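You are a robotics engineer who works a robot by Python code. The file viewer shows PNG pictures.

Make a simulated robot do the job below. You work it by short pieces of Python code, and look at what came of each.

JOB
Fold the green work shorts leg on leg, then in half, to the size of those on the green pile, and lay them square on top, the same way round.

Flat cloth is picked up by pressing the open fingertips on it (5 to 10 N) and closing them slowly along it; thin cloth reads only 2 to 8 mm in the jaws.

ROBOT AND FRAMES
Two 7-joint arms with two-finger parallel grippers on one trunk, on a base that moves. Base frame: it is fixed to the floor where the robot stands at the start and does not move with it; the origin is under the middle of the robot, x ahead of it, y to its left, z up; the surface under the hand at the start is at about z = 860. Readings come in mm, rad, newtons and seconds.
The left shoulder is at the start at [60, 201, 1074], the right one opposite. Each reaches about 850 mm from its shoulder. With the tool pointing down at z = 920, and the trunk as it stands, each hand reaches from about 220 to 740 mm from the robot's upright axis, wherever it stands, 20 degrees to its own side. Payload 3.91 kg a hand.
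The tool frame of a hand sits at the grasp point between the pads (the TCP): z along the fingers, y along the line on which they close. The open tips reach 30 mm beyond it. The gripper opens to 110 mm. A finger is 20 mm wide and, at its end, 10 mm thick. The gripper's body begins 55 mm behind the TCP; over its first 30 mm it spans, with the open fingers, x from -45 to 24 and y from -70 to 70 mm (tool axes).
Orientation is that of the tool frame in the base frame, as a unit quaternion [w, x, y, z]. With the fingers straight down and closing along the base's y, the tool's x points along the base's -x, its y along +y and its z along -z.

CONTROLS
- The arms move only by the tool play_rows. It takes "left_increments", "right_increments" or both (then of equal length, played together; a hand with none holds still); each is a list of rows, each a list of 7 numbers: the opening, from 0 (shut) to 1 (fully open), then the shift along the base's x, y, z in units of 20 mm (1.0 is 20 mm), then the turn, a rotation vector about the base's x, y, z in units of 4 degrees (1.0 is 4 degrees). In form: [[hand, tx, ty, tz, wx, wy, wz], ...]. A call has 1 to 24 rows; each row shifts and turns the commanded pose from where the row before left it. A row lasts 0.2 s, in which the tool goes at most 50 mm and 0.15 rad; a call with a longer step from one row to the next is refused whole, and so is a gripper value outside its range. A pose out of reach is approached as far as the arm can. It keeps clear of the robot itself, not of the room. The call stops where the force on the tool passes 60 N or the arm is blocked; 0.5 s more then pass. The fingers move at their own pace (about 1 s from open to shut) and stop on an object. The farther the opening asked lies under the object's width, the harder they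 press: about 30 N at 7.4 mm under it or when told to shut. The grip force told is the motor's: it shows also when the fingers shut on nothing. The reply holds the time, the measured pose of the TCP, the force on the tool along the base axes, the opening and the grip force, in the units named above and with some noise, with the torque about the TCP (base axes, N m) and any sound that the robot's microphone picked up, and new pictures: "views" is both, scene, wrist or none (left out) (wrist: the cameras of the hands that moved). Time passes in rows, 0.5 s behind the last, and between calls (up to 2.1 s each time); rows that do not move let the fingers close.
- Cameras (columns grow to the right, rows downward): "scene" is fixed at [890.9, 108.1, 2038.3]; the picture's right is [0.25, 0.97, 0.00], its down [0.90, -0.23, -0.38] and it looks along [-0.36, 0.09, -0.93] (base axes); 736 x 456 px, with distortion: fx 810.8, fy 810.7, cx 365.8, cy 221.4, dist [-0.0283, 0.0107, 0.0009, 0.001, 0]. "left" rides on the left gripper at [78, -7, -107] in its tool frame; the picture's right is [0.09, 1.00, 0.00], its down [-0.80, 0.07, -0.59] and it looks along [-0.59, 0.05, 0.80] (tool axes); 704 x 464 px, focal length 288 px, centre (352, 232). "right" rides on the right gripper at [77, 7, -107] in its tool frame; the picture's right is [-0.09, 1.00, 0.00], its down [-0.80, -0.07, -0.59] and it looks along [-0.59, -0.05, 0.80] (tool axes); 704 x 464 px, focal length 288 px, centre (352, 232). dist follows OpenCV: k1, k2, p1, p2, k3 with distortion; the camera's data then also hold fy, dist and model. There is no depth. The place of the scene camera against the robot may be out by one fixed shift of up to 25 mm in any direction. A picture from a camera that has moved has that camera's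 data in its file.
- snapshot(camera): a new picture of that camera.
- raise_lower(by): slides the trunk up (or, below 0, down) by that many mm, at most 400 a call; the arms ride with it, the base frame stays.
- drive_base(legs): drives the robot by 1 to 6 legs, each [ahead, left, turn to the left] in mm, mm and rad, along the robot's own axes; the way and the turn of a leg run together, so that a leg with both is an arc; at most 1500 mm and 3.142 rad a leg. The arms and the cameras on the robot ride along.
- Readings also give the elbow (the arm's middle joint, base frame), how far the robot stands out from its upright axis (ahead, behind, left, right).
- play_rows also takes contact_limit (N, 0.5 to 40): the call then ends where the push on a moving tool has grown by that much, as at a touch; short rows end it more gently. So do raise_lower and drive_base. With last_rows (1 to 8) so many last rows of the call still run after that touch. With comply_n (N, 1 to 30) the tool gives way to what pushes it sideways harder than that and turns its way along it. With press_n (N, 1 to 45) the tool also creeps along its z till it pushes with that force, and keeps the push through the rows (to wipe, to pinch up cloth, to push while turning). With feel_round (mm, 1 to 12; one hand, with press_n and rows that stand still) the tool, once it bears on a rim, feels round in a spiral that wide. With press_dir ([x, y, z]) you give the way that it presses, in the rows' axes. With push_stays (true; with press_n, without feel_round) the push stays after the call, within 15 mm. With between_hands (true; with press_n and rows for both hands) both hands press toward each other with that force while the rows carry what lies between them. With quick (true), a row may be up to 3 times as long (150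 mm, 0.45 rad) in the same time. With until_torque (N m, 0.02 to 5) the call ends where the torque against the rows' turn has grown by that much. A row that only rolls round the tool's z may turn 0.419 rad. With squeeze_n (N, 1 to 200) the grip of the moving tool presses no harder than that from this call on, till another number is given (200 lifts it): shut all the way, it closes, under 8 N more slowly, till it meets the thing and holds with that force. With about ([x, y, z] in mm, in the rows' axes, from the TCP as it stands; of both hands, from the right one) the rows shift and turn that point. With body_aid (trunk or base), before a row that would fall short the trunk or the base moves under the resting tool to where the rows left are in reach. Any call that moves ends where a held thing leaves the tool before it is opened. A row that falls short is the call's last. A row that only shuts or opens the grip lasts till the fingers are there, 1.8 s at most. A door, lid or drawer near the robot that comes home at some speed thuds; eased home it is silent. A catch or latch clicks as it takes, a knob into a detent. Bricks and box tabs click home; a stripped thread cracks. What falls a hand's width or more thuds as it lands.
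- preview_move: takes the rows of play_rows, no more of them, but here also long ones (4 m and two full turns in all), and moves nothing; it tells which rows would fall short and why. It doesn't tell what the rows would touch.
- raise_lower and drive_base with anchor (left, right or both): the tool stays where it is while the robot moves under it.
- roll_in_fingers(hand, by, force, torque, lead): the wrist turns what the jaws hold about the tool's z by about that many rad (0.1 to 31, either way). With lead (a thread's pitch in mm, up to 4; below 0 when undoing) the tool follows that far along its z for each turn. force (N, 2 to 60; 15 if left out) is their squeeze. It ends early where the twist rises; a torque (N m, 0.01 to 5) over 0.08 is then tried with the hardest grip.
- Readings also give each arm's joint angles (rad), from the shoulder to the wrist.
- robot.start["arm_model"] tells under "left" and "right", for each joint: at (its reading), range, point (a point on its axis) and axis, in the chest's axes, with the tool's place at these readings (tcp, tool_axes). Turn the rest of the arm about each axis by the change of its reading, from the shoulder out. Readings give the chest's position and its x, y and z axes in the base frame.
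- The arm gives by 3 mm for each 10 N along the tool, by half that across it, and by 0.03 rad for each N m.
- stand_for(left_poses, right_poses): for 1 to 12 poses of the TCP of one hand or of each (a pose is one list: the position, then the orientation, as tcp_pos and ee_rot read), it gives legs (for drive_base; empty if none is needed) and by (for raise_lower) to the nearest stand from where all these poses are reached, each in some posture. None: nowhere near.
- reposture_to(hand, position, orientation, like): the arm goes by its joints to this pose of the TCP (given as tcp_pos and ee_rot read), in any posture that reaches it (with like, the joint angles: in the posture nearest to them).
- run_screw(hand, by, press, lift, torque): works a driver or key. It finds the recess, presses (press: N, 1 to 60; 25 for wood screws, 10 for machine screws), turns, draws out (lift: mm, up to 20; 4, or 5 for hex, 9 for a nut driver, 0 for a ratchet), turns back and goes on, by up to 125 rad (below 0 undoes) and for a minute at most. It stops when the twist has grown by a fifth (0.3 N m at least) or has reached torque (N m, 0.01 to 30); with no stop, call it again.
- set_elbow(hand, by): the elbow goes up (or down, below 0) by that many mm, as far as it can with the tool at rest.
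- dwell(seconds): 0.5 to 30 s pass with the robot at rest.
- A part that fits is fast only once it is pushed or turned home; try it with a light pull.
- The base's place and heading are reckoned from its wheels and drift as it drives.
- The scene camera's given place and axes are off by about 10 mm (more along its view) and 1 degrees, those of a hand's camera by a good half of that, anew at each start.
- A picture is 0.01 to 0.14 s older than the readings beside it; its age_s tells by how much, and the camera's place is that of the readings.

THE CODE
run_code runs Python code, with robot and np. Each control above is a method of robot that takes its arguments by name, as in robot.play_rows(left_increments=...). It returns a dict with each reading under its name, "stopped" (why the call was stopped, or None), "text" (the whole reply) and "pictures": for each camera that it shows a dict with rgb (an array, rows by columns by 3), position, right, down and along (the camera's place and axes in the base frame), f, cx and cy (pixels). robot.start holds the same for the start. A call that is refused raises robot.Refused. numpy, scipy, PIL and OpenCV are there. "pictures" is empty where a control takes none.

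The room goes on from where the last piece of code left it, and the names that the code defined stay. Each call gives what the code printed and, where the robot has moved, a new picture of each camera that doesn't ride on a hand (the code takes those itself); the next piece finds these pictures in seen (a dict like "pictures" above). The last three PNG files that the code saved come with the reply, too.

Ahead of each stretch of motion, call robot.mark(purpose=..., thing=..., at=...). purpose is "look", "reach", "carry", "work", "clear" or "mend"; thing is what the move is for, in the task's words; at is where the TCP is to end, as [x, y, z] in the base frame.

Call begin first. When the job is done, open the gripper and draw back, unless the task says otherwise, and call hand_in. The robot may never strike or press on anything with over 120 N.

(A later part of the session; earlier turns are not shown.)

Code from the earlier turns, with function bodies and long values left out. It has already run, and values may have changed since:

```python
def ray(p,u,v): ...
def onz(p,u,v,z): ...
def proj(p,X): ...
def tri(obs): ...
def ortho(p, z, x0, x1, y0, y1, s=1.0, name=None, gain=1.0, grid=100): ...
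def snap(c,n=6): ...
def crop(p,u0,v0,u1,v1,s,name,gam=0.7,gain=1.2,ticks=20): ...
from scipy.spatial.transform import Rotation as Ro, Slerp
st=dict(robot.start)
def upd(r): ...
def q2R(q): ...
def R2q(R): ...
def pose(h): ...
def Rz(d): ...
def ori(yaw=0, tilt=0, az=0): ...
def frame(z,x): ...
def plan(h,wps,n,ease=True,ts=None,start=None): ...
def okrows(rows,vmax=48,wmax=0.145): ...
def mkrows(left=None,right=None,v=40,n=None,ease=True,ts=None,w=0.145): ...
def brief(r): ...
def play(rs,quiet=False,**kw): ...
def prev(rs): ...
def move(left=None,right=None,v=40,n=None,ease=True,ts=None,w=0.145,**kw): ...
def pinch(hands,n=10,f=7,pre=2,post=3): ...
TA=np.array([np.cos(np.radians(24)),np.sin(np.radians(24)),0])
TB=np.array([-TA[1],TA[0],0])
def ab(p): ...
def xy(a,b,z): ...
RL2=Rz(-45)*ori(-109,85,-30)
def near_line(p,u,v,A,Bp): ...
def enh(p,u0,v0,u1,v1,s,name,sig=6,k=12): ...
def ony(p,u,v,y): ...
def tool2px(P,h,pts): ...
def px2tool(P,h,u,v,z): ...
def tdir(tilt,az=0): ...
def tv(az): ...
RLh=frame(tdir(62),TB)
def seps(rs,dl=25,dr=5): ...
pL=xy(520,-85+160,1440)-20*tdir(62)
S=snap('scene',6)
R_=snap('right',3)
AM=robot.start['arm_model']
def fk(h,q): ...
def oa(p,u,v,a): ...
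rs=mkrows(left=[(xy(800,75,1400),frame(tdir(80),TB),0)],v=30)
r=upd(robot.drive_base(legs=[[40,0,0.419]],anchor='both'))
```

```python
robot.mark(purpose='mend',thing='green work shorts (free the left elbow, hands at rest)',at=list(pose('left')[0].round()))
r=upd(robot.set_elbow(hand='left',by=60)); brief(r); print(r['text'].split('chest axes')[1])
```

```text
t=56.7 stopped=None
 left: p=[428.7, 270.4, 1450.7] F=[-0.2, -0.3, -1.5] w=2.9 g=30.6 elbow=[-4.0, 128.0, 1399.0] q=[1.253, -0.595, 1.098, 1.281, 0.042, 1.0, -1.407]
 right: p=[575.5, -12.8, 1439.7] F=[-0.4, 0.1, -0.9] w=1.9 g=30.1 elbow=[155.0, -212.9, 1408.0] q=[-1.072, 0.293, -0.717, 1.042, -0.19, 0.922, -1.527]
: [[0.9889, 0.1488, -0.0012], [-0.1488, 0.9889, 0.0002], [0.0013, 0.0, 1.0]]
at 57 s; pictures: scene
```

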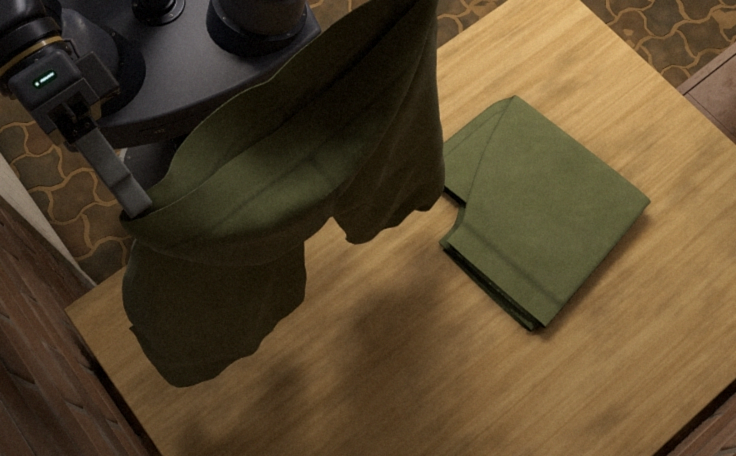

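```python
def chest(base=None):
    if base is None:
        return np.array(st['chest position'],float), np.array(st['chest axes'],float).T
    return np.array([base[0],base[1],base[3] if len(base)>3 else 1074.]), Rz(np.degrees(base[2])).as_matrix()
def fkw(h,q,base=None):
    c,C=chest(base); p,Rm,pts,ax=fk(h,q); return C@p+c, C@Rm, pts@C.T+c, ax@C.T
def ik(h,q,pt,Rt,base=None,qref=None,kn=0.0,it=30):
    q=np.array(q,float); rg=np.array(AM[h]['range'])
    for _ in range(it):
        p,Rm,pts,ax=fkw(h,q,base)
        e=np.r_[(pt-p)/300,Ro.from_matrix(Rt.as_matrix()@Rm.T).as_rotvec()]
        J=np.vstack([np.cross(ax,p-pts).T/300,ax.T])
        Ji=J.T@np.linalg.inv(J@J.T+1e-4*np.eye(6)); dq=Ji@e
        if qref is not None: dq+=(np.eye(7)-np.linalg.pinv(J)@J)@(kn*(np.array(qref)-q))
        m=np.abs(dq).max()
        if m>0.2: dq*=0.2/m
        q=np.clip(q+dq,rg[:,0],rg[:,1])
    p,Rm,pts,ax=fkw(h,q,base)
    return q,np.linalg.norm(p-pt)
def simrows(h,rows,q,start,base=None,**k):
    p,Rc=start; out=[]
    for x in rows:
        p=p+np.array(x[1:4])*20; Rc=Ro.from_rotvec(np.radians(np.array(x[4:7])*4))*Rc
        q,e=ik(h,q,p,Rc,base,it=8,**k); out.append((q,e,fkw(h,q,base)[2]))
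    return out
# test on the last move
s0=(np.array([400.2,351.2,1519.5]),RL2)
rows=plan('left',[(pL,RLh,0)],22,start=s0)
for kn in (0,0.005,0.02):
    o=simrows('left',rows,[0.693,0.428,0.702,0.272,0.934,1.965,-2.201],s0,base=(1.6,0,0),qref=AM['left']['at'],kn=kn)
    print(kn,o[-1][0].round(2),o[-1][2][3].round())
print('true [1.597,-0.869,0.707,1.318,0.702,1.141,-1.834]')
q0=np.array(st['left_joint angles']); p0,R0l=pose('left')
for ref in ([0.1,0.3,0,1.3,0,1,-1.5],[0.6,0.0,0.5,1.3,0,1,-1.5],[1.0,0.1,0.5,1.3,0,1,-1.5]):
    q1,e=ik('left',ref,p0,R0l,qref=ref,kn=0.3,it=80)
    dev=np.array([fkw('left',q0+(q1-q0)*s)[0]-p0 for s in np.linspace(0,1,9)])
    print(q1.round(2),round(e,1),fkw('left',q1)[2][3].round(),'dev a,b,z',np.c_[dev@TA,dev@TB,dev[:,2]].round()[[2,4,6]].tolist())
```

```text
0 [ 1.56 -0.84  0.74  1.32  0.63  1.1  -1.79] [  58.   41. 1372.]
0.005 [ 1.14 -0.52  0.99  1.32 -0.18  1.   -1.29] [ -11.  157. 1402.]
0.02 [-0.   -0.12  0.56  1.32 -1.04  1.31 -0.82] [  19.  316. 1390.]
true [1.597,-0.869,0.707,1.318,0.702,1.141,-1.834]
[-0.31 -0.01  0.44  1.28 -1.08  1.33 -0.8 ] 0.0 [  24.  323. 1392.] dev a,b,z [[-37.0, 40.0, 24.0], [-35.0, 64.0, 19.0], [-14.0, 51.0, 6.0]]
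[ 0.22 -0.01  0.95  1.28 -1.07  1.32 -0.81] 0.0 [  22.  321. 1393.] dev a,b,z [[-23.0, 22.0, 8.0], [-24.0, 34.0, 6.0], [-13.0, 29.0, 2.0]]
[ 1.23 -0.55  1.14  1.28 -0.05  1.   -1.35] 0.0 [  -7.  142. 1402.] dev a,b,z [[-2.0, -0.0, 1.0], [-1.0, -0.0, 1.0], [-1.0, -0.0, 0.0]]
at 57 s; pictures: none, as the robot has not moved
```

```python
def show(h,o,step=3):
    for i,(q,e,pts) in enumerate(o):
        if i%step==0 or i==len(o)-1: print(h,i,q.round(2),'err',round(e,1),'elbow',ab(pts[3]),pts[3][2].round(),'wrist',ab(pts[5]),pts[5][2].round())
B1=tuple(xy(50,-5,0)[:2])+(0.419,)
bx,by,bh=st['robot x, y, heading']
qs={}
for h in('left','right'):
    q=st[h+'_joint angles']; p,Rc=pose(h)
    for s in np.linspace(0,1,8)[1:]:
        b=(bx+(B1[0]-bx)*s,by+(B1[1]-by)*s,bh+(B1[2]-bh)*s); q,e=ik(h,q,p,Rc,b)
    qs[h]=q; print(h,q.round(2),ab(fkw(h,q,B1)[2][3]))
CB=-20; HW=167
def layp(h,a,z,t,cb=CB,hw=HW):
    # (a,z): place of the waist edge in the jaws
    s=1 if h=='left' else -1; d=23 if h=='left' else 3
    return (xy(a,cb+s*hw,z)-d*tdir(t),frame(tdir(t),s*TB),0)
way=[(300,1420,5),(270,1330,-15),(420,1190,-20),(620,1020,-8),(800,905,20)]
for h in('left','right'):
    rows=plan(h,[layp(h,*w) for w in way],36)
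    show(h,simrows(h,rows,qs[h],pose(h),B1))
```

```text
left [ 1.27 -0.61  1.34  1.22  0.13  1.   -1.42] [ 51. 115.]
right [-1.36 -0.13 -0.73  1.29 -0.86  1.12 -1.15] [  99. -361.]
left 0 [ 1.24 -0.6   1.31  1.21  0.12  1.08 -1.42] err 0.0 elbow [ 46. 122.] 1398.0 wrist [312.  79.] 1556.0
left 3 [ 1.14 -0.55  1.24  1.13  0.09  1.37 -1.44] err 0.0 elbow [ 34. 142.] 1400.0 wrist [281. 101.] 1586.0
left 6 [ 1.12 -0.51  1.21  1.01  0.08  1.73 -1.46] err 0.0 elbow [ 37. 158.] 1403.0 wrist [260. 123.] 1618.0
left 9 [ 1.22 -0.45  1.3   0.86  0.08  2.01 -1.46] err 22.0 elbow [ 57. 169.] 1408.0 wrist [260. 140.] 1643.0
left 12 [ 1.46 -0.41  1.54  0.71  0.1   2.01 -1.43] err 98.3 elbow [ 93. 176.] 1412.0 wrist [285. 149.] 1656.0
left 15 [ 1.1  -0.29  1.41  1.32  0.04  2.01 -1.24] err 47.7 elbow [ 64. 226.] 1408.0 wrist [340. 147.] 1531.0
left 18 [ 1.76 -0.43  1.81  1.38  0.1   2.   -1.49] err 0.0 elbow [135. 170.] 1410.0 wrist [444. 147.] 1443.0
left 21 [ 2.15 -0.67  1.97  1.3   0.24  1.82 -1.66] err 0.0 elbow [224. 120.] 1383.0 wrist [534. 147.] 1366.0
left 24 [ 2.25 -0.93  1.94  1.18  0.46  1.66 -1.78] err 37.3 elbow [278.  68.] 1338.0 wrist [586. 109.] 1311.0
left 27 [ 2.25 -1.2   1.75  1.04  0.8   1.6  -1.9 ] err 104.0 elbow [307.   8.] 1274.0 wrist [616.  50.] 1272.0
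left 30 [ 2.25 -1.35  1.66  1.01  1.05  1.39 -1.94] err 151.3 elbow [316. -20.] 1232.0 wrist [626.  18.] 1233.0
left 33 [ 2.25 -1.45  1.63  0.97  1.22  1.21 -1.97] err 197.9 elbow [320. -36.] 1201.0 wrist [631. -11.] 1200.0
left 35 [ 2.25 -1.47  1.64  0.95  1.29  1.11 -1.99] err 226.1 elbow [320. -38.] 1197.0 wrist [631. -21.] 1194.0
right 0 [-1.37 -0.13 -0.7   1.28 -0.86  1.21 -1.14] err 0.0 elbow [  99. -363.] 1374.0 wrist [ 330. -242.] 1545.0
right 3 [-1.41 -0.13 -0.59  1.21 -0.84  1.53 -1.11] err 0.0 elbow [ 101. -362.] 1374.0 wrist [ 297. -225.] 1575.0
right 6 [-1.44 -0.07 -0.52  1.09 -0.74  1.86 -1.08] err 0.0 elbow [ 105. -346.] 1382.0 wrist [ 272. -206.] 1606.0
right 9 [-1.43  0.01 -0.53  0.96 -0.56  2.01 -1.04] err 34.5 elbow [ 108. -321.] 1392.0 wrist [ 267. -192.] 1628.0
right 12 [-1.42  0.06 -0.64  0.92 -0.3   2.01 -0.98] err 83.9 elbow [ 111. -304.] 1398.0 wrist [ 288. -189.] 1627.0
right 15 [-1.37 -0.09 -0.66  1.43 -0.15  2.01 -0.87] err 41.8 elbow [ 102. -349.] 1381.0 wrist [ 337. -187.] 1508.0
right 18 [-1.12  0.22 -0.9   1.47 -0.09  1.93 -1.33] err 0.0 elbow [ 141. -257.] 1407.0 wrist [ 445. -187.] 1419.0
right 21 [-0.83  0.53 -0.89  1.38  0.05  1.71 -1.56] err 0.0 elbow [ 224. -189.] 1391.0 wrist [ 532. -187.] 1343.0
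right 24 [-0.62  0.76 -0.82  1.24  0.17  1.52 -1.65] err 0.0 elbow [ 298. -163.] 1351.0 wrist [ 599. -187.] 1273.0
right 27 [-0.46  0.97 -0.76  1.03  0.25  1.39 -1.67] err 0.0 elbow [ 357. -156.] 1298.0 wrist [ 656. -187.] 1214.0
right 30 [-0.37  1.11 -0.73  0.89  0.31  1.17 -1.68] err 0.0 elbow [ 390. -157.] 1254.0 wrist [ 687. -187.] 1165.0
right 33 [-0.28  1.24 -0.71  0.72  0.35  1.02 -1.67] err 0.0 elbow [ 416. -162.] 1208.0 wrist [ 715. -187.] 1122.0
right 35 [-0.23  1.32 -0.7   0.6   0.36  0.97 -1.65] err 0.0 elbow [ 427. -166.] 1178.0 wrist [ 729. -187.] 1100.0
at 57 s; pictures: none, as the robot has not moved
```

```python
q0=np.array(st['left_joint angles']); p0,R0l=pose('left'); pr,Rr=pose('right'); gr=pr+Rr.apply([0,0,5])
res=[]
for q1r in (-0.2,0.1,0.4,0.7):
  for q2r in (0.1,0.25):
    for off in (0,-20,-40):
      for da in (0,30):
        ref=[q1r,q2r,0.8,1.3,-1,1.3,-0.8]
        pt=p0+off*TB+da*TA
        q1,e=ik('left',ref,pt,R0l,qref=ref,kn=0.3,it=60)
        d=[];zz=[]
        for s in np.linspace(0,1,11):
            p,Rm,_,_=fkw('left',q0+(q1-q0)*s); d.append(np.linalg.norm(p+Rm[:,2]*25-gr)); zz.append(p[2])
        res.append((round(max(d)),round(min(d)),q1r,q2r,off,da,q1.round(2).tolist(),round(e,1)))
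for x in sorted(res)[:24]: print(x)
```

```text
(343, 278, 0.7, 0.25, -40, 0, [0.1, 0.15, 1.09, 1.23, -1.29, 1.48, -0.69], np.float64(0.0))
(343, 298, 0.7, 0.1, -20, 0, [0.24, 0.07, 1.12, 1.26, -1.19, 1.41, -0.74], np.float64(0.0))
(343, 298, 0.7, 0.25, -20, 0, [0.25, 0.07, 1.13, 1.26, -1.19, 1.41, -0.74], np.float64(0.0))
(344, 278, 0.7, 0.1, -40, 0, [0.1, 0.15, 1.08, 1.23, -1.28, 1.48, -0.69], np.float64(0.0))
(344, 318, 0.7, 0.1, 0, 0, [0.4, -0.02, 1.12, 1.28, -1.06, 1.32, -0.81], np.float64(0.0))
(344, 318, 0.7, 0.25, 0, 0, [0.39, -0.02, 1.12, 1.28, -1.06, 1.32, -0.81], np.float64(0.0))
(348, 278, 0.4, 0.25, -40, 0, [0.03, 0.13, 0.99, 1.23, -1.26, 1.46, -0.7], np.float64(0.0))
(349, 278, 0.4, 0.1, -40, 0, [0.02, 0.13, 0.98, 1.23, -1.26, 1.46, -0.7], np.float64(0.0))
(349, 298, 0.4, 0.1, -20, 0, [0.14, 0.06, 0.99, 1.26, -1.17, 1.4, -0.74], np.float64(0.0))
(349, 298, 0.4, 0.25, -20, 0, [0.14, 0.06, 1.0, 1.26, -1.17, 1.4, -0.74], np.float64(0.0))
(352, 318, 0.4, 0.1, 0, 0, [0.24, -0.01, 0.97, 1.28, -1.06, 1.32, -0.81], np.float64(0.0))
(352, 318, 0.4, 0.25, 0, 0, [0.23, -0.01, 0.97, 1.28, -1.06, 1.32, -0.81], np.float64(0.0))
(354, 278, 0.1, 0.1, -40, 0, [-0.07, 0.12, 0.86, 1.23, -1.23, 1.44, -0.7], np.float64(0.0))
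(354, 278, 0.1, 0.25, -40, 0, [-0.06, 0.12, 0.87, 1.23, -1.23, 1.44, -0.7], np.float64(0.0))
(354, 280, 0.7, 0.25, -40, 30, [0.06, 0.21, 1.03, 1.17, -1.33, 1.46, -0.73], np.float64(0.0))
(354, 300, 0.7, 0.25, -20, 30, [0.18, 0.15, 1.06, 1.19, -1.25, 1.4, -0.76], np.float64(0.0))
(355, 280, 0.7, 0.1, -40, 30, [0.05, 0.21, 1.01, 1.17, -1.32, 1.45, -0.73], np.float64(0.0))
(355, 300, 0.7, 0.1, -20, 30, [0.17, 0.15, 1.05, 1.19, -1.25, 1.4, -0.76], np.float64(0.0))
(355, 318, 0.7, 0.1, 0, 30, [0.3, 0.09, 1.08, 1.22, -1.16, 1.34, -0.81], np.float64(0.0))
(355, 318, 0.7, 0.25, 0, 30, [0.3, 0.09, 1.09, 1.22, -1.16, 1.34, -0.81], np.float64(0.0))
(356, 298, 0.1, 0.25, -20, 0, [0.02, 0.05, 0.86, 1.26, -1.15, 1.38, -0.75], np.float64(0.0))
(357, 298, 0.1, 0.1, -20, 0, [0.02, 0.05, 0.85, 1.26, -1.15, 1.38, -0.75], np.float64(0.0))
(358, 280, 0.4, 0.25, -40, 30, [0.0, 0.19, 0.94, 1.17, -1.29, 1.43, -0.73], np.float64(0.0))
(359, 280, 0.4, 0.1, -40, 30, [-0.01, 0.19, 0.93, 1.17, -1.29, 1.43, -0.73], np.float64(0.0))
at 57 s; pictures: none, as the robot has not moved
```

```python
B1=tuple(xy(50,40,0)[:2])+(0.419,)
CB=10;HW=166
def layp(h,a,z,t):
    s=1 if h=='left' else -1; d=23 if h=='left' else 3
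    return (xy(a,CB+s*HW,z)-d*tdir(t),frame(tdir(t),s*TB),0)
way=[(330,1420,42),(280,1320,25),(420,1190,3),(620,1020,0),(805,905,20)]
def trial(h,q,step=5):
    p,Rm,_,_=fkw(h,q,B1); s=(p,Ro.from_matrix(Rm))
    rows=plan(h,[layp(h,*w) for w in way],36,start=s)
    return simrows(h,rows,q,s,B1)
for ref in ([1.0,-0.4,1.1,1.3,-0.3,1,-1.2],[0.85,-0.25,1.1,1.3,-0.6,1.1,-1.0],[0.7,0.1,0.8,1.3,-1,1.3,-0.8]):
    pt=p0-15*TB
    q1,e=ik('left',ref,pt,R0l,qref=ref,kn=0.3,it=60)
    d=[np.linalg.norm(fkw('left',q0+(q1-q0)*s)[0]+fkw('left',q0+(q1-q0)*s)[1][:,2]*25-gr) for s in np.linspace(0,1,11)]
    print(q1.round(2),'max sep',round(max(d)))
    show('left',trial('left',q1),7)
show('right',trial('right',st['right_joint angles']),4)
```

```text
[ 1.18 -0.46  1.28  1.26 -0.29  1.03 -1.18] max sep 318
left 0 [ 1.1  -0.46  1.23  1.28 -0.28  1.07 -1.19] err 0.0 elbow [ 39. 218.] 1405.0 wrist [312. 181.] 1552.0
left 7 [ 0.6  -0.53  0.95  1.28 -0.15  1.54 -1.29] err 0.0 elbow [-34. 249.] 1381.0 wrist [189. 172.] 1586.0
left 14 [ 0.53 -0.47  0.92  1.67 -0.05  1.63 -1.26] err 0.0 elbow [-25. 271.] 1384.0 wrist [256. 176.] 1481.0
left 21 [ 2.08 -0.61  2.04  1.48  0.19  1.36 -1.57] err 0.0 elbow [201. 177.] 1393.0 wrist [508. 176.] 1335.0
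left 28 [ 2.25 -1.25  1.78  1.09  0.9   1.31 -1.89] err 103.4 elbow [310.  43.] 1261.0 wrist [618.  87.] 1236.0
left 35 [ 2.25 -1.47  1.65  0.9   1.26  1.11 -1.94] err 227.4 elbow [320.   7.] 1197.0 wrist [632.  11.] 1197.0
[ 1.1  -0.32  1.41  1.26 -0.56  1.09 -1.02] max sep 318
left 0 [ 0.99 -0.32  1.34  1.28 -0.55  1.14 -1.03] err 0.0 elbow [ 49. 266.] 1406.0 wrist [312. 181.] 1552.0
left 7 [ 0.45 -0.43  1.    1.28 -0.32  1.57 -1.16] err 0.0 elbow [-19. 288.] 1384.0 wrist [189. 172.] 1586.0
left 14 [ 0.33 -0.37  0.87  1.67 -0.15  1.64 -1.12] err 0.0 elbow [ -8. 311.] 1384.0 wrist [256. 176.] 1481.0
left 21 [ 0.3   0.56  1.    1.48 -0.75  1.58 -0.82] err 0.0 elbow [279. 388.] 1326.0 wrist [508. 176.] 1335.0
left 28 [ 0.16  1.03  0.8   1.03 -1.05  1.41 -0.99] err 0.0 elbow [394. 345.] 1223.0 wrist [655. 176.] 1204.0
left 35 [ 0.06  1.34  0.74  0.57 -1.2   1.17 -1.17] err 0.0 elbow [436. 287.] 1142.0 wrist [727. 176.] 1119.0
[ 0.28  0.05  1.12  1.26 -1.16  1.39 -0.75] max sep 343
left 0 [ 0.3   0.01  1.13  1.28 -1.09  1.4  -0.78] err 0.0 elbow [110. 357.] 1392.0 wrist [312. 181.] 1552.0
left 7 [ 0.16 -0.27  0.99  1.28 -0.57  1.66 -0.98] err 0.0 elbow [ 18. 338.] 1385.0 wrist [189. 172.] 1586.0
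left 14 [ 0.05 -0.28  0.73  1.67 -0.26  1.67 -0.98] err 0.0 elbow [ 15. 348.] 1381.0 wrist [256. 176.] 1481.0
left 21 [ 0.11  0.46  0.66  1.48 -0.59  1.49 -0.94] err 0.0 elbow [256. 359.] 1354.0 wrist [508. 176.] 1335.0
left 28 [ 0.06  0.96  0.53  1.03 -0.83  1.31 -1.06] err 0.0 elbow [384. 322.] 1253.0 wrist [655. 176.] 1204.0
left 35 [ 0.    1.3   0.49  0.57 -0.94  1.11 -1.21] err 0.0 elbow [434. 274.] 1160.0 wrist [727. 176.] 1119.0
right 0 [-1.14  0.24 -0.74  1.09 -0.26  0.95 -1.48] err 0.0 elbow [ 141. -206.] 1408.0 wrist [ 407. -112.] 1541.0
right 4 [-1.48 -0.05 -0.7   1.26 -0.71  1.26 -1.17] err 0.0 elbow [ 107. -293.] 1386.0 wrist [ 318. -139.] 1556.0
right 8 [-1.56 -0.24 -0.41  1.34 -0.94  1.72 -0.93] err 0.0 elbow [ 108. -349.] 1356.0 wrist [ 229. -158.] 1570.0
right 12 [-1.55 -0.33 -0.23  1.48 -0.81  2.01 -0.69] err 3.0 elbow [ 106. -374.] 1338.0 wrist [ 182. -156.] 1548.0
right 16 [-1.5  -0.34 -0.57  1.75 -0.6   1.8  -0.75] err 0.0 elbow [ 100. -378.] 1334.0 wrist [ 284. -156.] 1453.0
right 20 [-1.2   0.32 -1.15  1.62 -0.06  1.37 -1.5 ] err 0.0 elbow [ 147. -178.] 1410.0 wrist [ 454. -156.] 1360.0
right 24 [-0.72  0.72 -0.94  1.39  0.23  1.24 -1.72] err 0.0 elbow [ 276. -112.] 1364.0 wrist [ 569. -156.] 1265.0
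right 28 [-0.47  0.99 -0.83  1.09  0.36  1.14 -1.75] err 0.0 elbow [ 361. -106.] 1291.0 wrist [ 652. -156.] 1190.0
right 32 [-0.31  1.2  -0.78  0.8   0.42  1.01 -1.73] err 0.0 elbow [ 409. -114.] 1221.0 wrist [ 705. -156.] 1131.0
right 35 [-0.2   1.35 -0.77  0.55  0.44  1.   -1.69] err 0.0 elbow [ 431. -125.] 1169.0 wrist [ 734. -156.] 1100.0
at 57 s; pictures: none, as the robot has not moved
```

```python
B1=tuple(xy(0,45,0)[:2])+(0.419,)
CB=25;HW=166
way=[(330,1420,42),(285,1320,22),(420,1180,3),(580,1030,0),(720,905,15)]
for ref in ([0.8,-0.12,1.1,1.3,-0.8,1.2,-0.9],[0.75,-0.05,1.1,1.3,-0.9,1.25,-0.9]):
    pt=p0-15*TB
    q1,e=ik('left',ref,pt,R0l,qref=ref,kn=0.3,it=60)
    d=[np.linalg.norm(fkw('left',q0+(q1-q0)*s)[0]+fkw('left',q0+(q1-q0)*s)[1][:,2]*25-gr) for s in np.linspace(0,1,11)]
    print(q1.round(2),'max sep',round(max(d)))
    show('left',trial('left',q1),7)
    if max(d)<330: qL=q1
show('right',trial('right',st['right_joint angles']),4)
print(qL)
```

```text
[ 1.07 -0.24  1.5   1.26 -0.7   1.14 -0.94] max sep 318
left 0 [ 0.95 -0.23  1.43  1.27 -0.7   1.19 -0.95] err 0.0 elbow [ 13. 299.] 1405.0 wrist [264. 187.] 1553.0
left 7 [ 0.44 -0.28  1.07  1.23 -0.41  1.6  -1.15] err 0.0 elbow [-28. 319.] 1393.0 wrist [177. 191.] 1590.0
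left 14 [ 0.4  -0.19  0.96  1.57 -0.27  1.64 -1.08] err 0.0 elbow [  0. 337.] 1395.0 wrist [262. 191.] 1483.0
left 21 [ 0.26  0.59  0.95  1.37 -0.76  1.62 -0.89] err 0.0 elbow [239. 388.] 1322.0 wrist [481. 191.] 1344.0
left 28 [ 0.16  1.    0.79  1.01 -1.01  1.45 -1.03] err 0.0 elbow [340. 351.] 1229.0 wrist [607. 191.] 1215.0
left 35 [ 0.12  1.26  0.72  0.73 -1.15  1.22 -1.13] err 0.0 elbow [378. 316.] 1160.0 wrist [661. 191.] 1125.0
[ 0.39  0.07  1.25  1.26 -1.19  1.41 -0.75] max sep 337
left 0 [ 0.41  0.02  1.26  1.27 -1.1   1.41 -0.78] err 0.0 elbow [ 65. 364.] 1391.0 wrist [264. 187.] 1553.0
left 7 [ 0.29 -0.22  1.03  1.23 -0.52  1.64 -1.07] err 0.0 elbow [-12. 339.] 1391.0 wrist [177. 191.] 1590.0
left 14 [ 0.26 -0.16  0.86  1.57 -0.31  1.65 -1.04] err 0.0 elbow [  7. 347.] 1393.0 wrist [262. 191.] 1483.0
left 21 [ 0.19  0.54  0.81  1.37 -0.69  1.58 -0.94] err 0.0 elbow [230. 376.] 1335.0 wrist [481. 191.] 1344.0
left 28 [ 0.12  0.97  0.67  1.01 -0.92  1.41 -1.06] err 0.0 elbow [335. 342.] 1242.0 wrist [607. 191.] 1215.0
left 35 [ 0.09  1.23  0.61  0.73 -1.04  1.18 -1.15] err 0.0 elbow [376. 310.] 1171.0 wrist [661. 191.] 1125.0
right 0 [-1.14  0.25 -0.74  1.08 -0.25  0.95 -1.48] err 0.0 elbow [  93. -199.] 1408.0 wrist [ 359. -106.] 1541.0
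right 4 [-1.44  0.   -0.74  1.22 -0.64  1.23 -1.21] err 0.0 elbow [  58. -272.] 1392.0 wrist [ 282. -131.] 1557.0
right 8 [-1.55 -0.17 -0.52  1.29 -0.88  1.65 -0.98] err 0.0 elbow [  57. -325.] 1368.0 wrist [ 210. -145.] 1571.0
right 12 [-1.56 -0.25 -0.44  1.44 -0.76  1.9  -0.8 ] err 0.0 elbow [  57. -348.] 1353.0 wrist [ 192. -141.] 1544.0
right 16 [-1.5  -0.2  -0.75  1.65 -0.55  1.7  -0.9 ] err 0.0 elbow [  53. -333.] 1363.0 wrist [ 280. -141.] 1456.0
right 20 [-1.07  0.41 -1.07  1.51  0.01  1.4  -1.53] err 0.0 elbow [ 122. -152.] 1406.0 wrist [ 432. -141.] 1367.0
right 24 [-0.7   0.74 -0.92  1.31  0.22  1.3  -1.69] err 0.0 elbow [ 232. -106.] 1360.0 wrist [ 531. -141.] 1280.0
right 28 [-0.48  0.99 -0.82  1.07  0.33  1.2  -1.72] err 0.0 elbow [308. -99.] 1294.0 wrist [ 603. -141.] 1203.0
right 32 [-0.35  1.17 -0.77  0.87  0.39  1.06 -1.71] err 0.0 elbow [ 350. -102.] 1236.0 wrist [ 644. -141.] 1140.0
right 35 [-0.28  1.28 -0.76  0.72  0.42  1.01 -1.7 ] err 0.0 elbow [ 370. -108.] 1197.0 wrist [ 666. -141.] 1106.0
[ 1.06535177 -0.24299389  1.49567469  1.26405355 -0.70490745  1.14076472
 -0.9442265 ]
at 57 s; pictures: none, as the robot has not moved
```

```python
pt=p0-15*TB
robot.mark(purpose='mend',thing='green work shorts (left elbow outward)',at=list(pt.round()))
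r=upd(robot.reposture_to(hand='left',position=[float(x) for x in pt],orientation=[float(x) for x in R2q(R0l)],like=[float(x) for x in qL])); brief(r)
def legto(x,y,h):
    bx,by,bh=st['robot x, y, heading']; dh=h-bh
    d=Rz(-np.degrees(bh+dh/2)).apply([x-bx,y-by,0])
    k=1 if abs(dh)<1e-3 else (dh/2)/np.sin(dh/2)
    return [float(d[0]*k),float(d[1]*k),float(dh)]
leg=legto(*xy(0,65,0)[:2],0.419); print(leg)
if r['left_width']>2 and r['right_width']>1:
    robot.mark(purpose='work',thing='green work shorts (face the table to lay them flat)',at=list(xy(553,-33,1440).round()))
    r=upd(robot.drive_base(legs=[leg])); brief(r); print(r['text'].split('trunk travel')[1])
```

```text
t=59.3 stopped=None
 left: p=[435.1, 257.0, 1451.0] F=[0.0, -0.3, -1.6] w=2.9 g=30.0 elbow=[-2.0, 249.0, 1408.0] q=[1.058, -0.243, 1.496, 1.264, -0.712, 1.147, -0.941]
 right: p=[575.2, -12.4, 1439.8] F=[-0.3, -0.2, -0.7] w=1.9 g=30.5 elbow=[154.0, -213.0, 1408.0] q=[-1.073, 0.291, -0.719, 1.045, -0.192, 0.92, -1.525]
[-21.35006974292517, 67.70919703003146, 0.267]
t=61.1 stopped=None
 left: p=[312.5, 419.3, 1451.0] F=[0.3, -0.2, -1.4] w=2.9 g=29.7 elbow=[-107.0, 295.0, 1408.0] q=[1.058, -0.243, 1.496, 1.264, -0.712, 1.148, -0.941]
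 right: p=[519.1, 196.9, 1440.0] F=[-0.5, -0.4, -0.7] w=1.9 g=29.9 elbow=[167.0, -109.0, 1408.0] q=[-1.075, 0.291, -0.719, 1.045, -0.194, 0.918, -1.524]
 left (down, up): [-519.0, 71.0]
robot x, y, heading: [-25.4, 58.7, 0.419]
stands out: [580.0, 290.0, 320.0, 300.0]
chest position: [-23.5, 61.0, 1074.8]
chest axes: [[0.9135, 0.4068, -0.0012], [-0.4068, 0.9135, -0.0003], [0.0009, 0.0007, 1.0]]
at 61 s; pictures: scene
```

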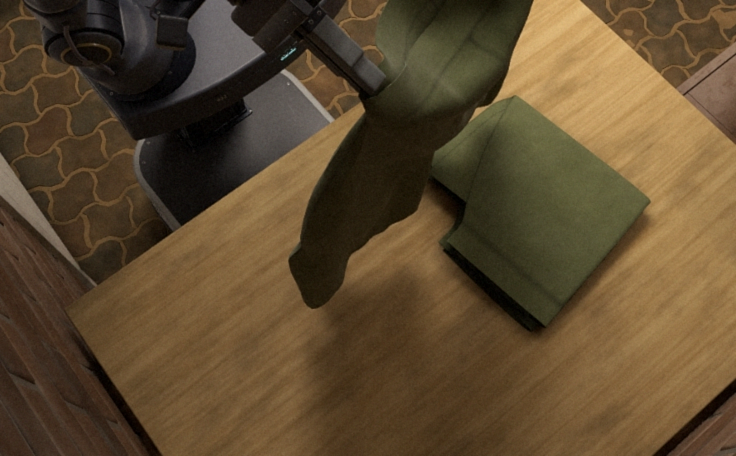

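```python
B1=None
CB=25;HW=166
rs=mkrows(left=[layp('left',400,1440,50),layp('left',305,1410,36)],right=[layp('right',400,1440,50),layp('right',305,1410,36)],v=22,n=16)
prev(rs); print(seps(rs))
for h in rs: show(h,simrows(h,rs[h],st[h+'_joint angles'],pose(h)),8)
robot.mark(purpose='work',thing='green work shorts (lay flat)',at=list(layp('right',305,1410,36)[0].round()))
r=play(rs)
```

```text
17 rows: every row is in reach
[304. 307. 309. 312. 314. 317. 319. 322. 324. 326. 329. 330. 331. 332.
 332. 332. 332.]
left 0 [ 1.07 -0.24  1.52  1.25 -0.7   1.16 -0.95] err 0.0 elbow [ 23. 312.] 1408.0 wrist [279. 206.] 1551.0
left 8 [ 0.83 -0.17  1.54  1.17 -0.59  1.45 -1.07] err 0.0 elbow [ 22. 340.] 1403.0 wrist [226. 191.] 1586.0
left 16 [ 0.41 -0.23  1.2   1.2  -0.46  1.75 -1.03] err 0.0 elbow [ -8. 350.] 1395.0 wrist [171. 191.] 1594.0
right 0 [-1.09  0.27 -0.73  1.06 -0.21  0.93 -1.51] err 0.0 elbow [ 104. -173.] 1408.0 wrist [374. -86.] 1539.0
right 8 [-1.45 -0.09 -0.67  1.22 -0.8   1.39 -1.13] err 0.0 elbow [  58. -280.] 1381.0 wrist [ 265. -140.] 1568.0
right 16 [-1.52 -0.23 -0.38  1.3  -0.86  1.92 -0.9 ] err 0.0 elbow [  58. -323.] 1357.0 wrist [ 183. -141.] 1578.0
t=68.0 stopped=None
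 left: p=[189.3, 292.0, 1428.9] F=[0.2, -0.3, -1.5] w=2.9 g=30.2 elbow=[-150.0, 316.0, 1395.0] q=[0.428, -0.23, 1.215, 1.197, -0.452, 1.754, -1.026]
 right: p=[334.7, -5.5, 1412.1] F=[-0.2, 0.0, -0.9] w=1.9 g=30.2 elbow=[181.0, -271.0, 1357.0] q=[-1.484, -0.23, -0.356, 1.3, -0.848, 1.908, -0.911]
at 68 s; pictures: scene
```

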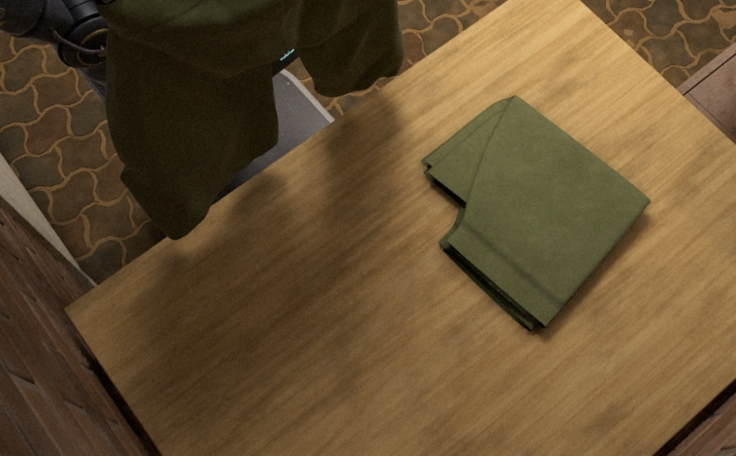

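```python
S=snap('scene',4);L=snap('left',2); R_=snap('right',2)
crop(S,100,0,560,300,2.6,'c3.png',gam=0.6,gain=1.6,ticks=20)
crop(L,0,0,704,464,1.7,'c1.png',gam=0.8,gain=1.3,ticks=40)
crop(R_,0,0,704,464,1.7,'c2.png',gam=0.8,gain=1.4,ticks=40)
```

```text
at 71 s; pictures: c3.png, c1.png, c2.png
```

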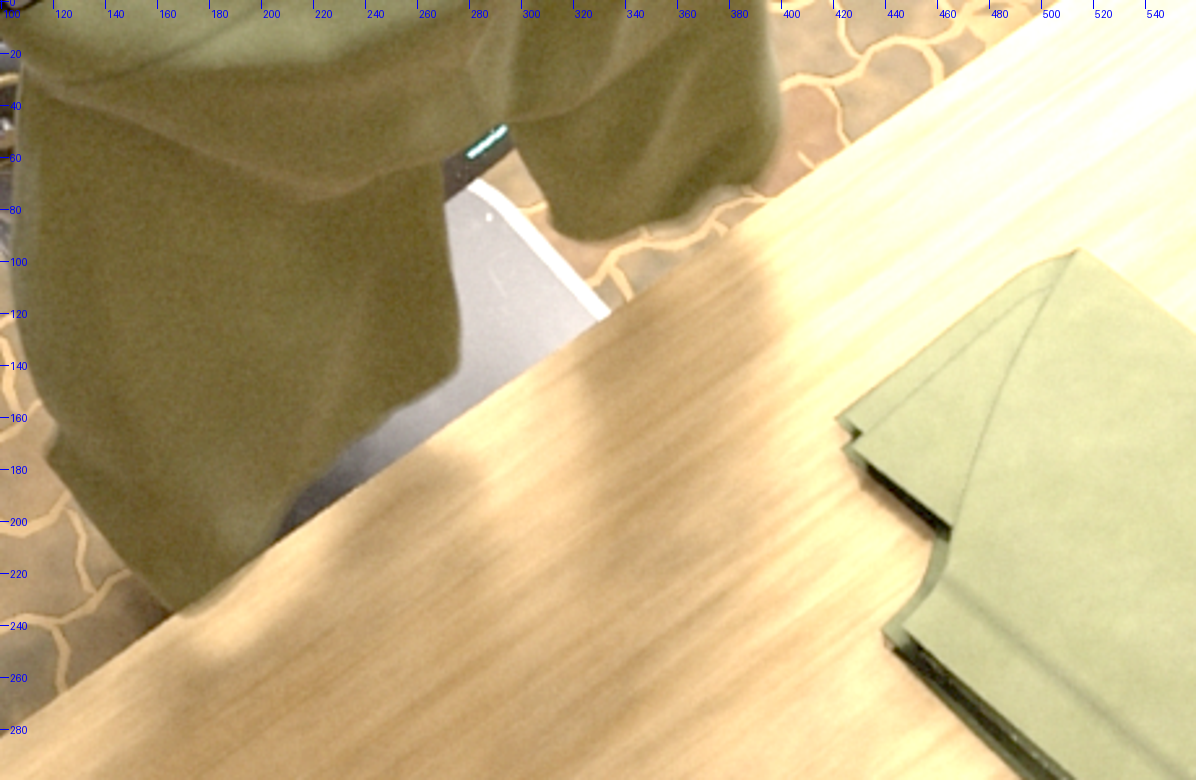

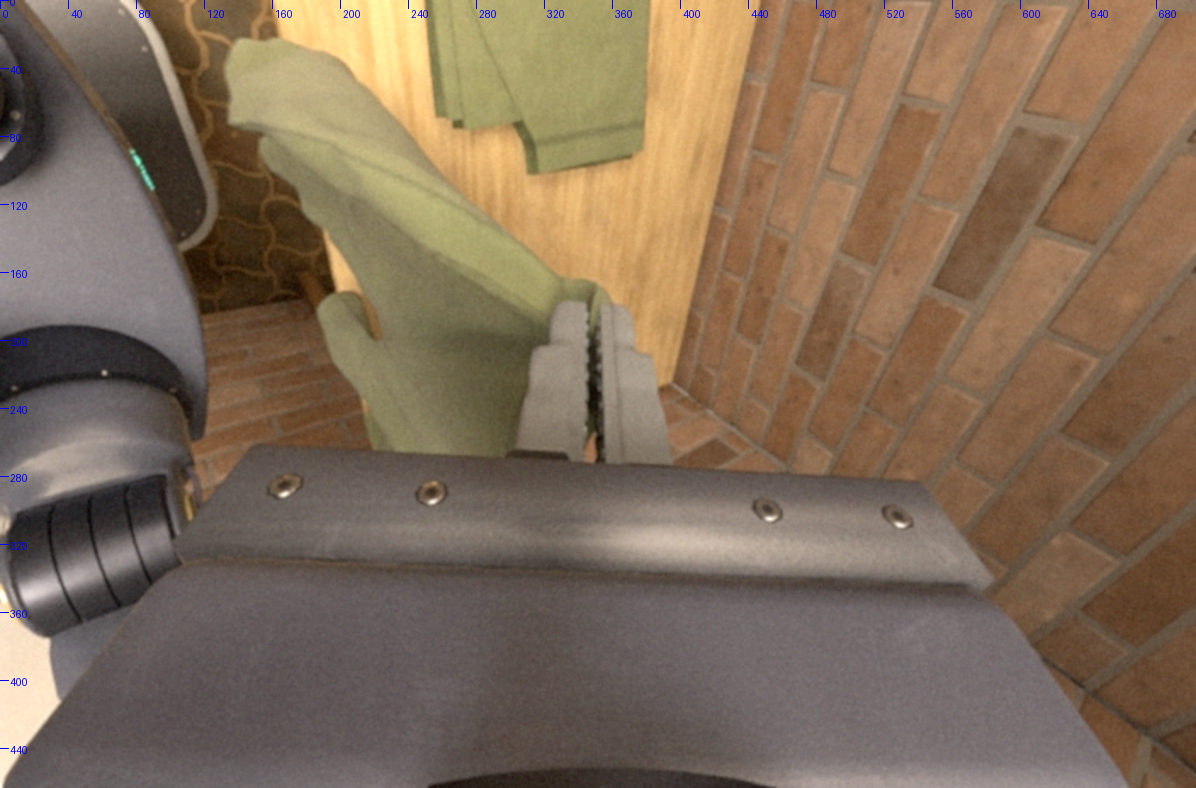

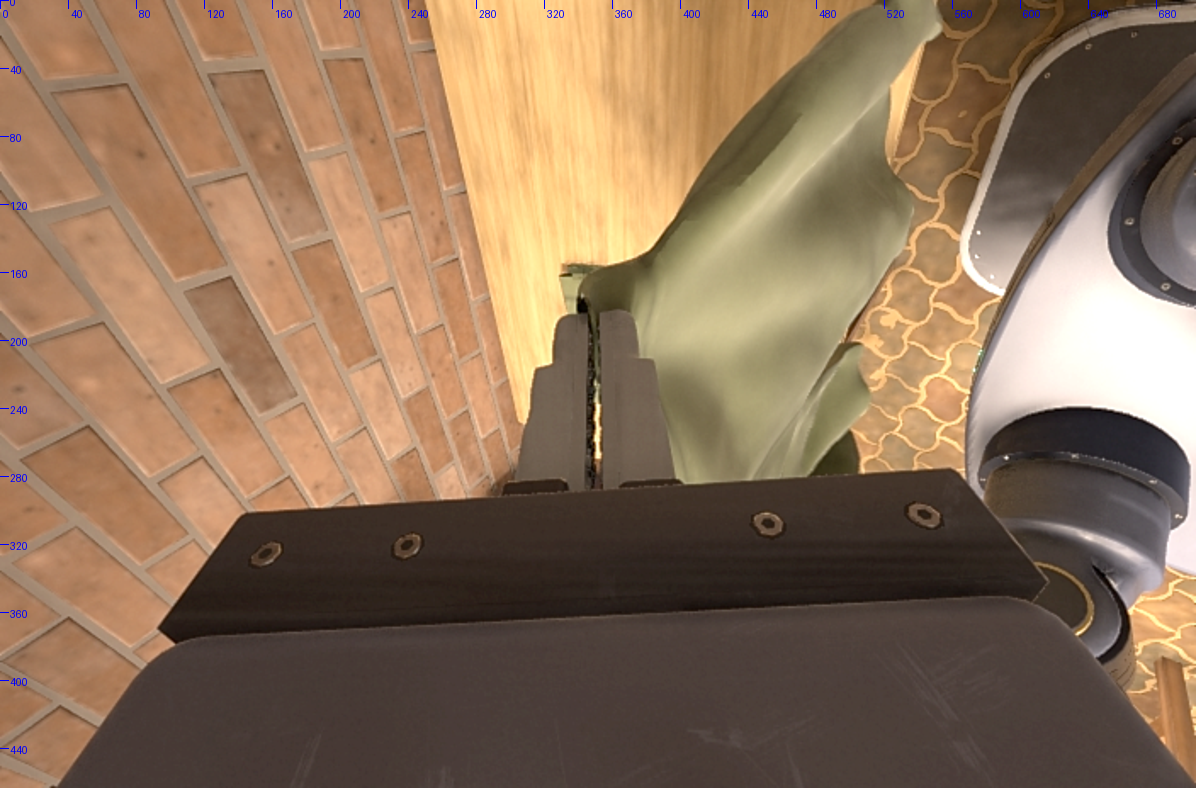

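```python
robot.mark(purpose='work',thing='green work shorts (draw the waistband taut)',at=list((pose('right')[0]-TB*20).round()))
n=10
rs={'left':[[0]+list(TB*2.0/20)+[0,0,0]]*n,'right':[[0]+list(-TB*2.0/20)+[0,0,0]]*n}
rs={h:[[float(v) for v in x] for x in rr] for h,rr in rs.items()}
r=play(rs,contact_limit=3)
print(np.linalg.norm(pose('left')[0]+pose('left')[1].apply([0,0,23])-pose('right')[0]-pose('right')[1].apply([0,0,3])))
S=snap('scene',4);L=snap('left',2); R_=snap('right',2)
crop(S,100,0,560,300,2.6,'c3.png',gam=0.6,gain=1.6,ticks=20)
crop(L,100,0,460,300,3,'c1.png',gam=0.8,gain=1.3,ticks=40)
crop(R_,250,0,610,300,3,'c2.png',gam=0.8,gain=1.4,ticks=40)
```

```text
t=73.0 stopped=stopped in row 7 (right hand): the force on the tool changed by as much as was asked; the commanded pose now lies on the row's line, as far along as the tool got
 left: p=[185.8, 299.4, 1429.2] F=[0.9, -2.1, -1.6] w=2.9 g=30.0 elbow=[-154.0, 315.0, 1394.0] q=[0.387, -0.241, 1.145, 1.203, -0.44, 1.751, -1.054]
 right: p=[338.2, -13.2, 1412.2] F=[-1.5, 1.6, -1.1] w=1.9 g=29.7 elbow=[182.0, -276.0, 1355.0] q=[-1.473, -0.246, -0.354, 1.299, -0.853, 1.913, -0.93]
347.4545459044111
at 74 s; pictures: scene, c3.png, c1.png, c2.png
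```

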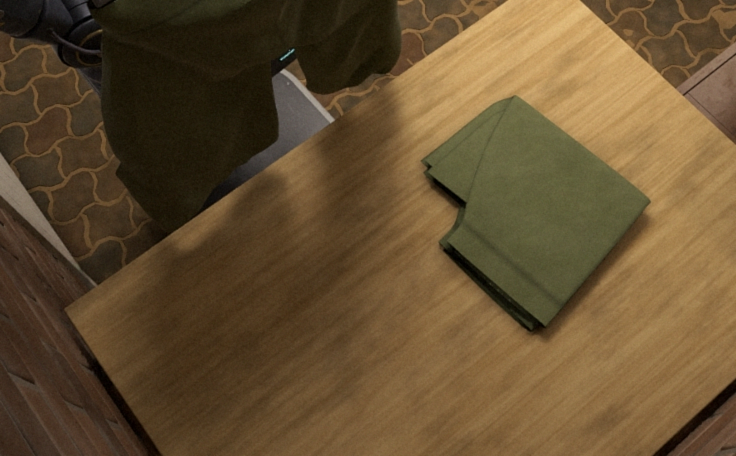

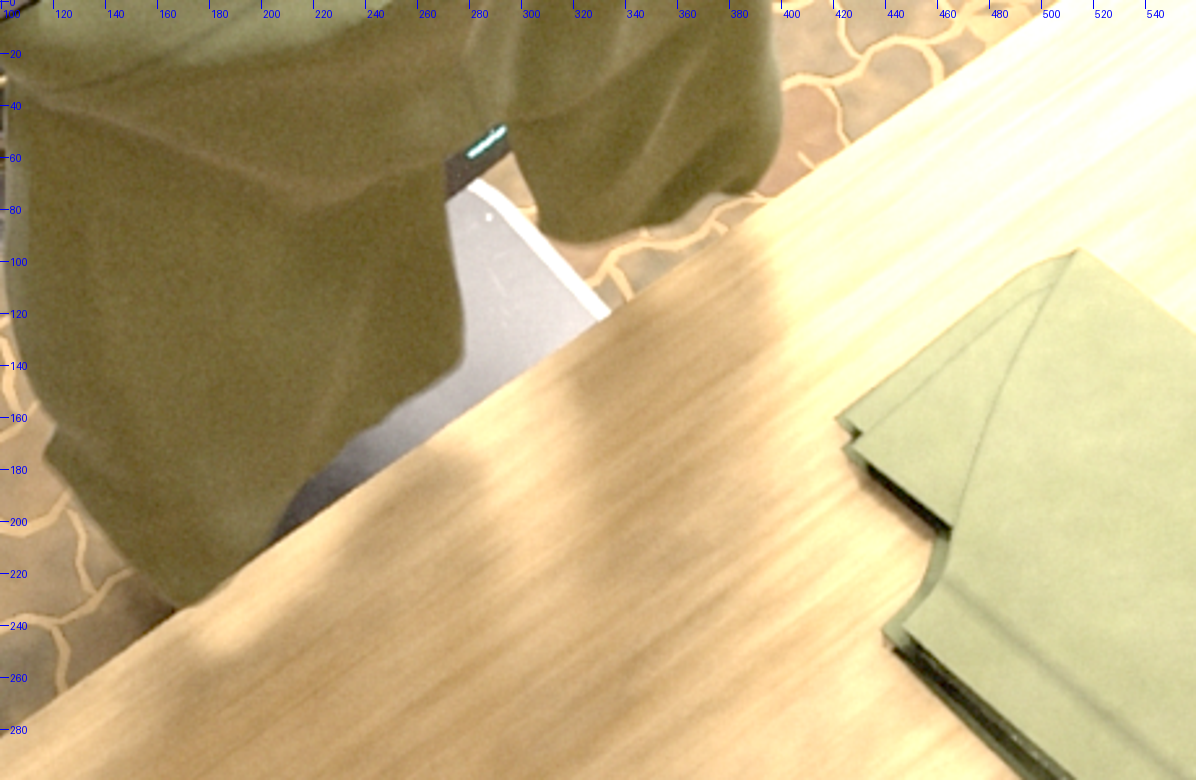

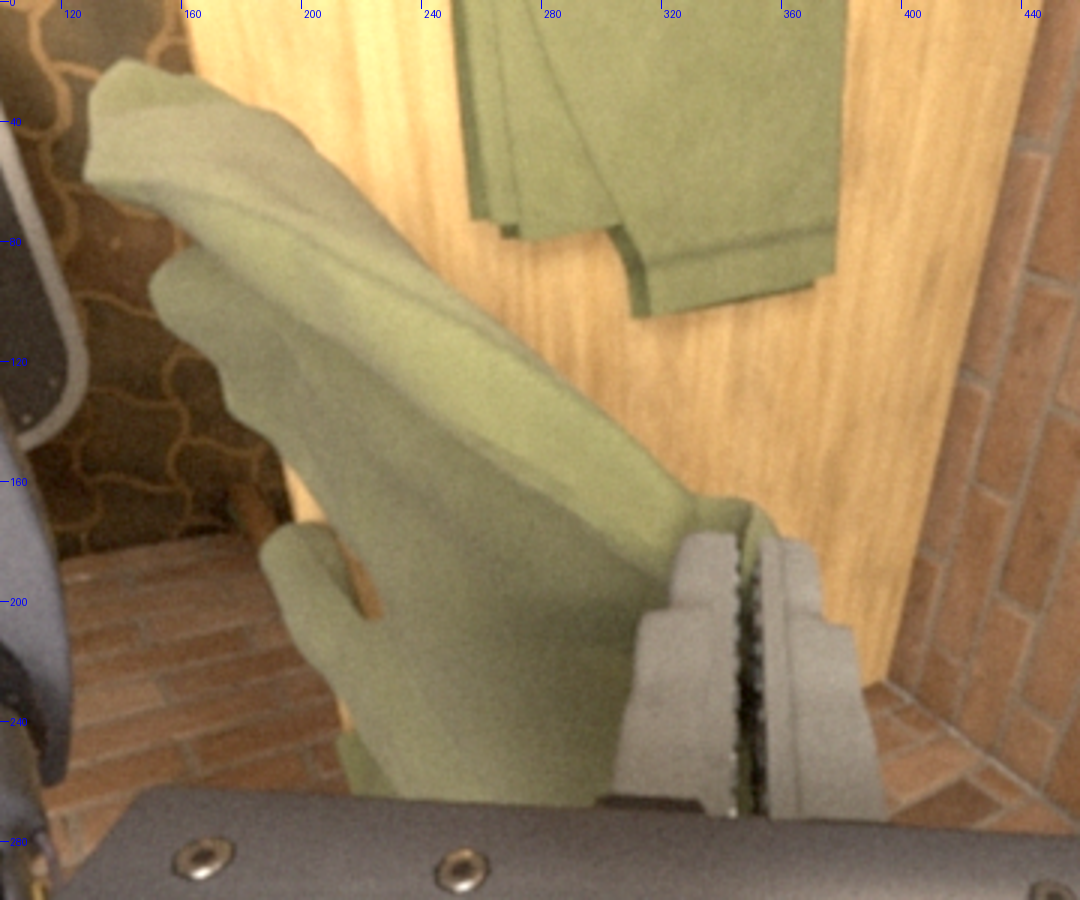

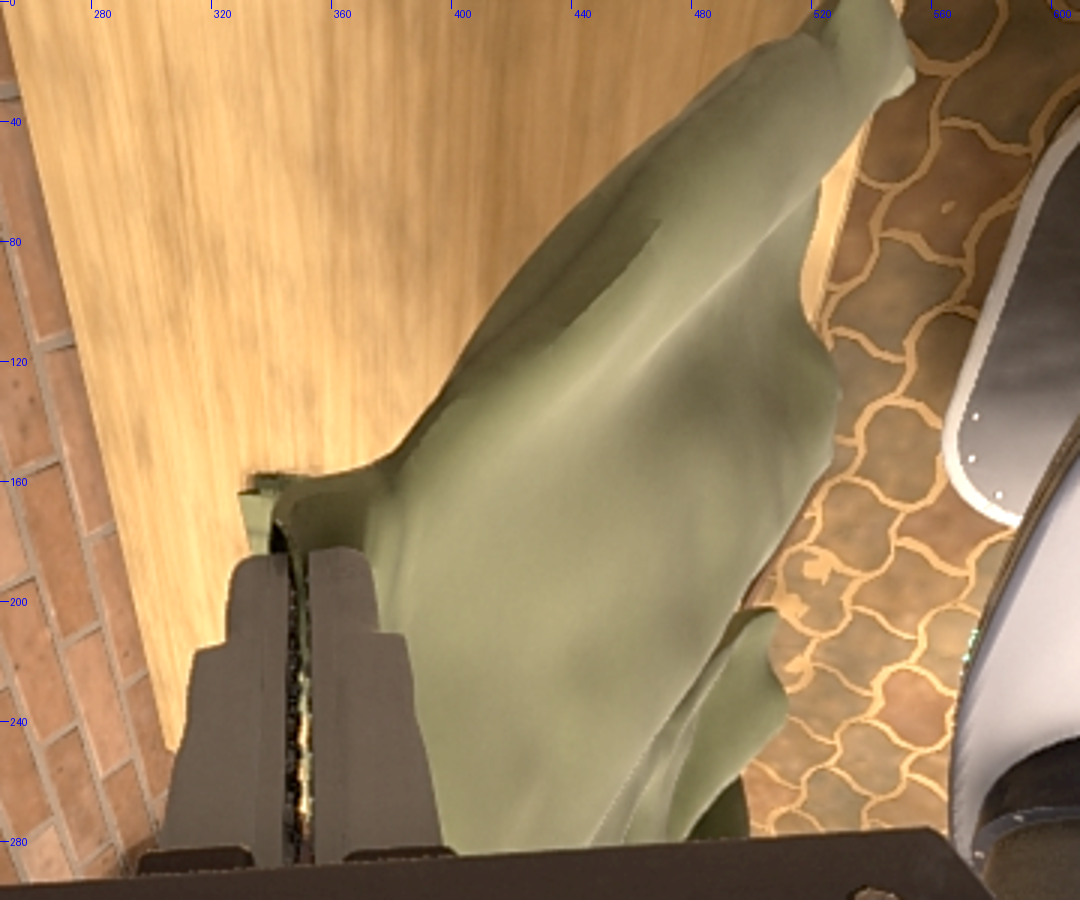

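```python
HW=172.5
way=[(280,1345,25),(300,1265,12),(430,1150,3),(590,1015,0),(720,915,14)]
rs=mkrows(left=[layp('left',*w) for w in way],right=[layp('right',*w) for w in way],v=38,n=24)
prev(rs); print(seps(rs,23,3))
for h in rs: show(h,simrows(h,rs[h],st[h+'_joint angles'],pose(h)),4)
```

```text
25 rows: every row is in reach
[347. 346. 345. 345. 345. 345. 345. 345. 345. 345. 345. 345. 345. 345.
 345. 345. 345. 345. 345. 345. 345. 345. 345. 345. 345.]
left 0 [ 0.35 -0.26  1.08  1.25 -0.4   1.75 -1.06] err 0.0 elbow [-21. 349.] 1392.0 wrist [171. 198.] 1587.0
left 4 [ 0.29 -0.27  0.94  1.49 -0.26  1.73 -1.04] err 0.0 elbow [-27. 352.] 1390.0 wrist [209. 197.] 1524.0
left 8 [ 0.35  0.03  1.    1.62 -0.39  1.6  -0.93] err 0.0 elbow [ 70. 384.] 1391.0 wrist [316. 197.] 1437.0
left 12 [ 0.24  0.49  0.92  1.47 -0.69  1.57 -0.85] err 0.0 elbow [217. 403.] 1342.0 wrist [451. 197.] 1352.0
left 16 [ 0.16  0.84  0.79  1.18 -0.87  1.53 -0.95] err 0.0 elbow [310. 379.] 1274.0 wrist [563. 197.] 1264.0
left 20 [ 0.11  1.08  0.71  0.92 -1.01  1.38 -1.05] err 0.0 elbow [358. 349.] 1214.0 wrist [629. 197.] 1188.0
left 24 [ 0.07  1.25  0.68  0.7  -1.09  1.25 -1.13] err 0.0 elbow [381. 323.] 1168.0 wrist [665. 197.] 1136.0
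right 0 [-1.47 -0.26 -0.35  1.34 -0.83  1.93 -0.9 ] err 0.0 elbow [  52. -332.] 1351.0 wrist [ 181. -150.] 1569.0
right 4 [-1.44 -0.33 -0.45  1.58 -0.65  1.91 -0.82] err 0.0 elbow [  47. -349.] 1338.0 wrist [ 214. -148.] 1507.0
right 8 [-1.4  -0.17 -0.86  1.71 -0.5   1.61 -1.05] err 0.0 elbow [  51. -304.] 1369.0 wrist [ 317. -148.] 1418.0
right 12 [-0.95  0.47 -1.06  1.54  0.06  1.3  -1.64] err 0.0 elbow [ 149. -126.] 1401.0 wrist [ 453. -148.] 1331.0
right 16 [-0.56  0.83 -0.88  1.23  0.27  1.26 -1.76] err 0.0 elbow [273. -91.] 1334.0 wrist [ 565. -148.] 1242.0
right 20 [-0.36  1.08 -0.8   0.95  0.37  1.14 -1.76] err 0.0 elbow [339. -93.] 1262.0 wrist [ 632. -148.] 1168.0
right 24 [-0.24  1.25 -0.76  0.7   0.42  1.06 -1.74] err 0.0 elbow [ 373. -103.] 1201.0 wrist [ 670. -148.] 1117.0
at 75 s; pictures: scene
```

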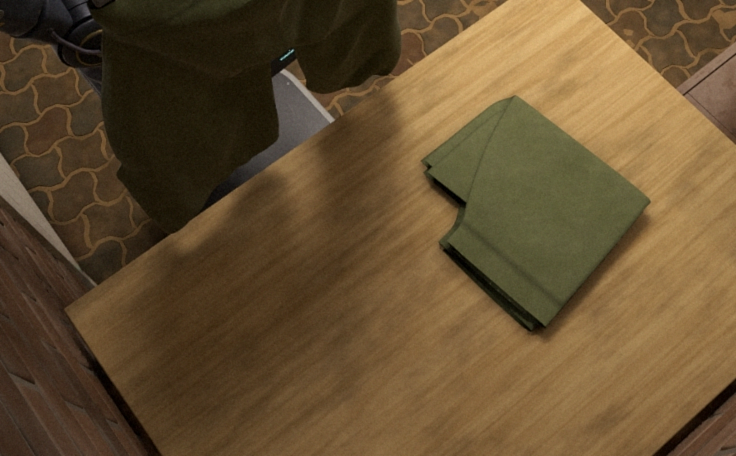

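```python
def layp(h,a,z,t,cb=None):
    s=1 if h=='left' else -1; d=23 if h=='left' else 3
    return (xy(a,(CB if cb is None else cb)+s*HW,z)-d*tdir(t),frame(tdir(t),s*TB),0)
way=[(284,1345,24,52),(305,1270,11,55),(430,1155,3,45),(590,1025,0,32),(720,935,14,25)]
rs=mkrows(left=[layp('left',*w) for w in way],right=[layp('right',*w) for w in way],v=40,n=24)
prev(rs)
o=simrows('right',rs['right'],st['right_joint angles'],pose('right')); mb=min(ab(x[2][3])[1] for x in o); print(mb, max(x[1] for x in o))
if mb>-338:
    robot.mark(purpose='work',thing='green work shorts (lay flat)',at=list(layp('right',*way[-1])[0].round()))
    r=play(rs)
    S=snap('scene',4);L=snap('left',2); R_=snap('right',2)
    crop(L,0,0,704,464,1.7,'c1.png',gam=0.8,gain=1.3,ticks=40)
    crop(R_,0,0,704,464,1.7,'c2.png',gam=0.8,gain=1.4,ticks=40)
    crop(S,100,0,660,456,2.3,'c3.png',gam=0.7,gain=1.5,ticks=20)
```

```text
24 rows: every row is in reach
-328.0 4.1144044450343887e-13
t=80.8 stopped=None
 left: p=[572.1, 471.7, 957.1] F=[-0.4, -1.6, -0.5] w=2.9 g=30.0 elbow=[213.0, 445.0, 1189.0] q=[0.035, 1.187, 0.59, 0.719, -0.995, 1.244, -1.141]
 right: p=[716.7, 157.6, 937.8] F=[-1.0, 0.7, 0.0] w=1.9 g=30.0 elbow=[380.0, 46.0, 1220.0] q=[-0.232, 1.18, -0.654, 0.731, 0.283, 1.063, -1.693]
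at 82 s; pictures: scene, c1.png, c2.png, c3.png
```

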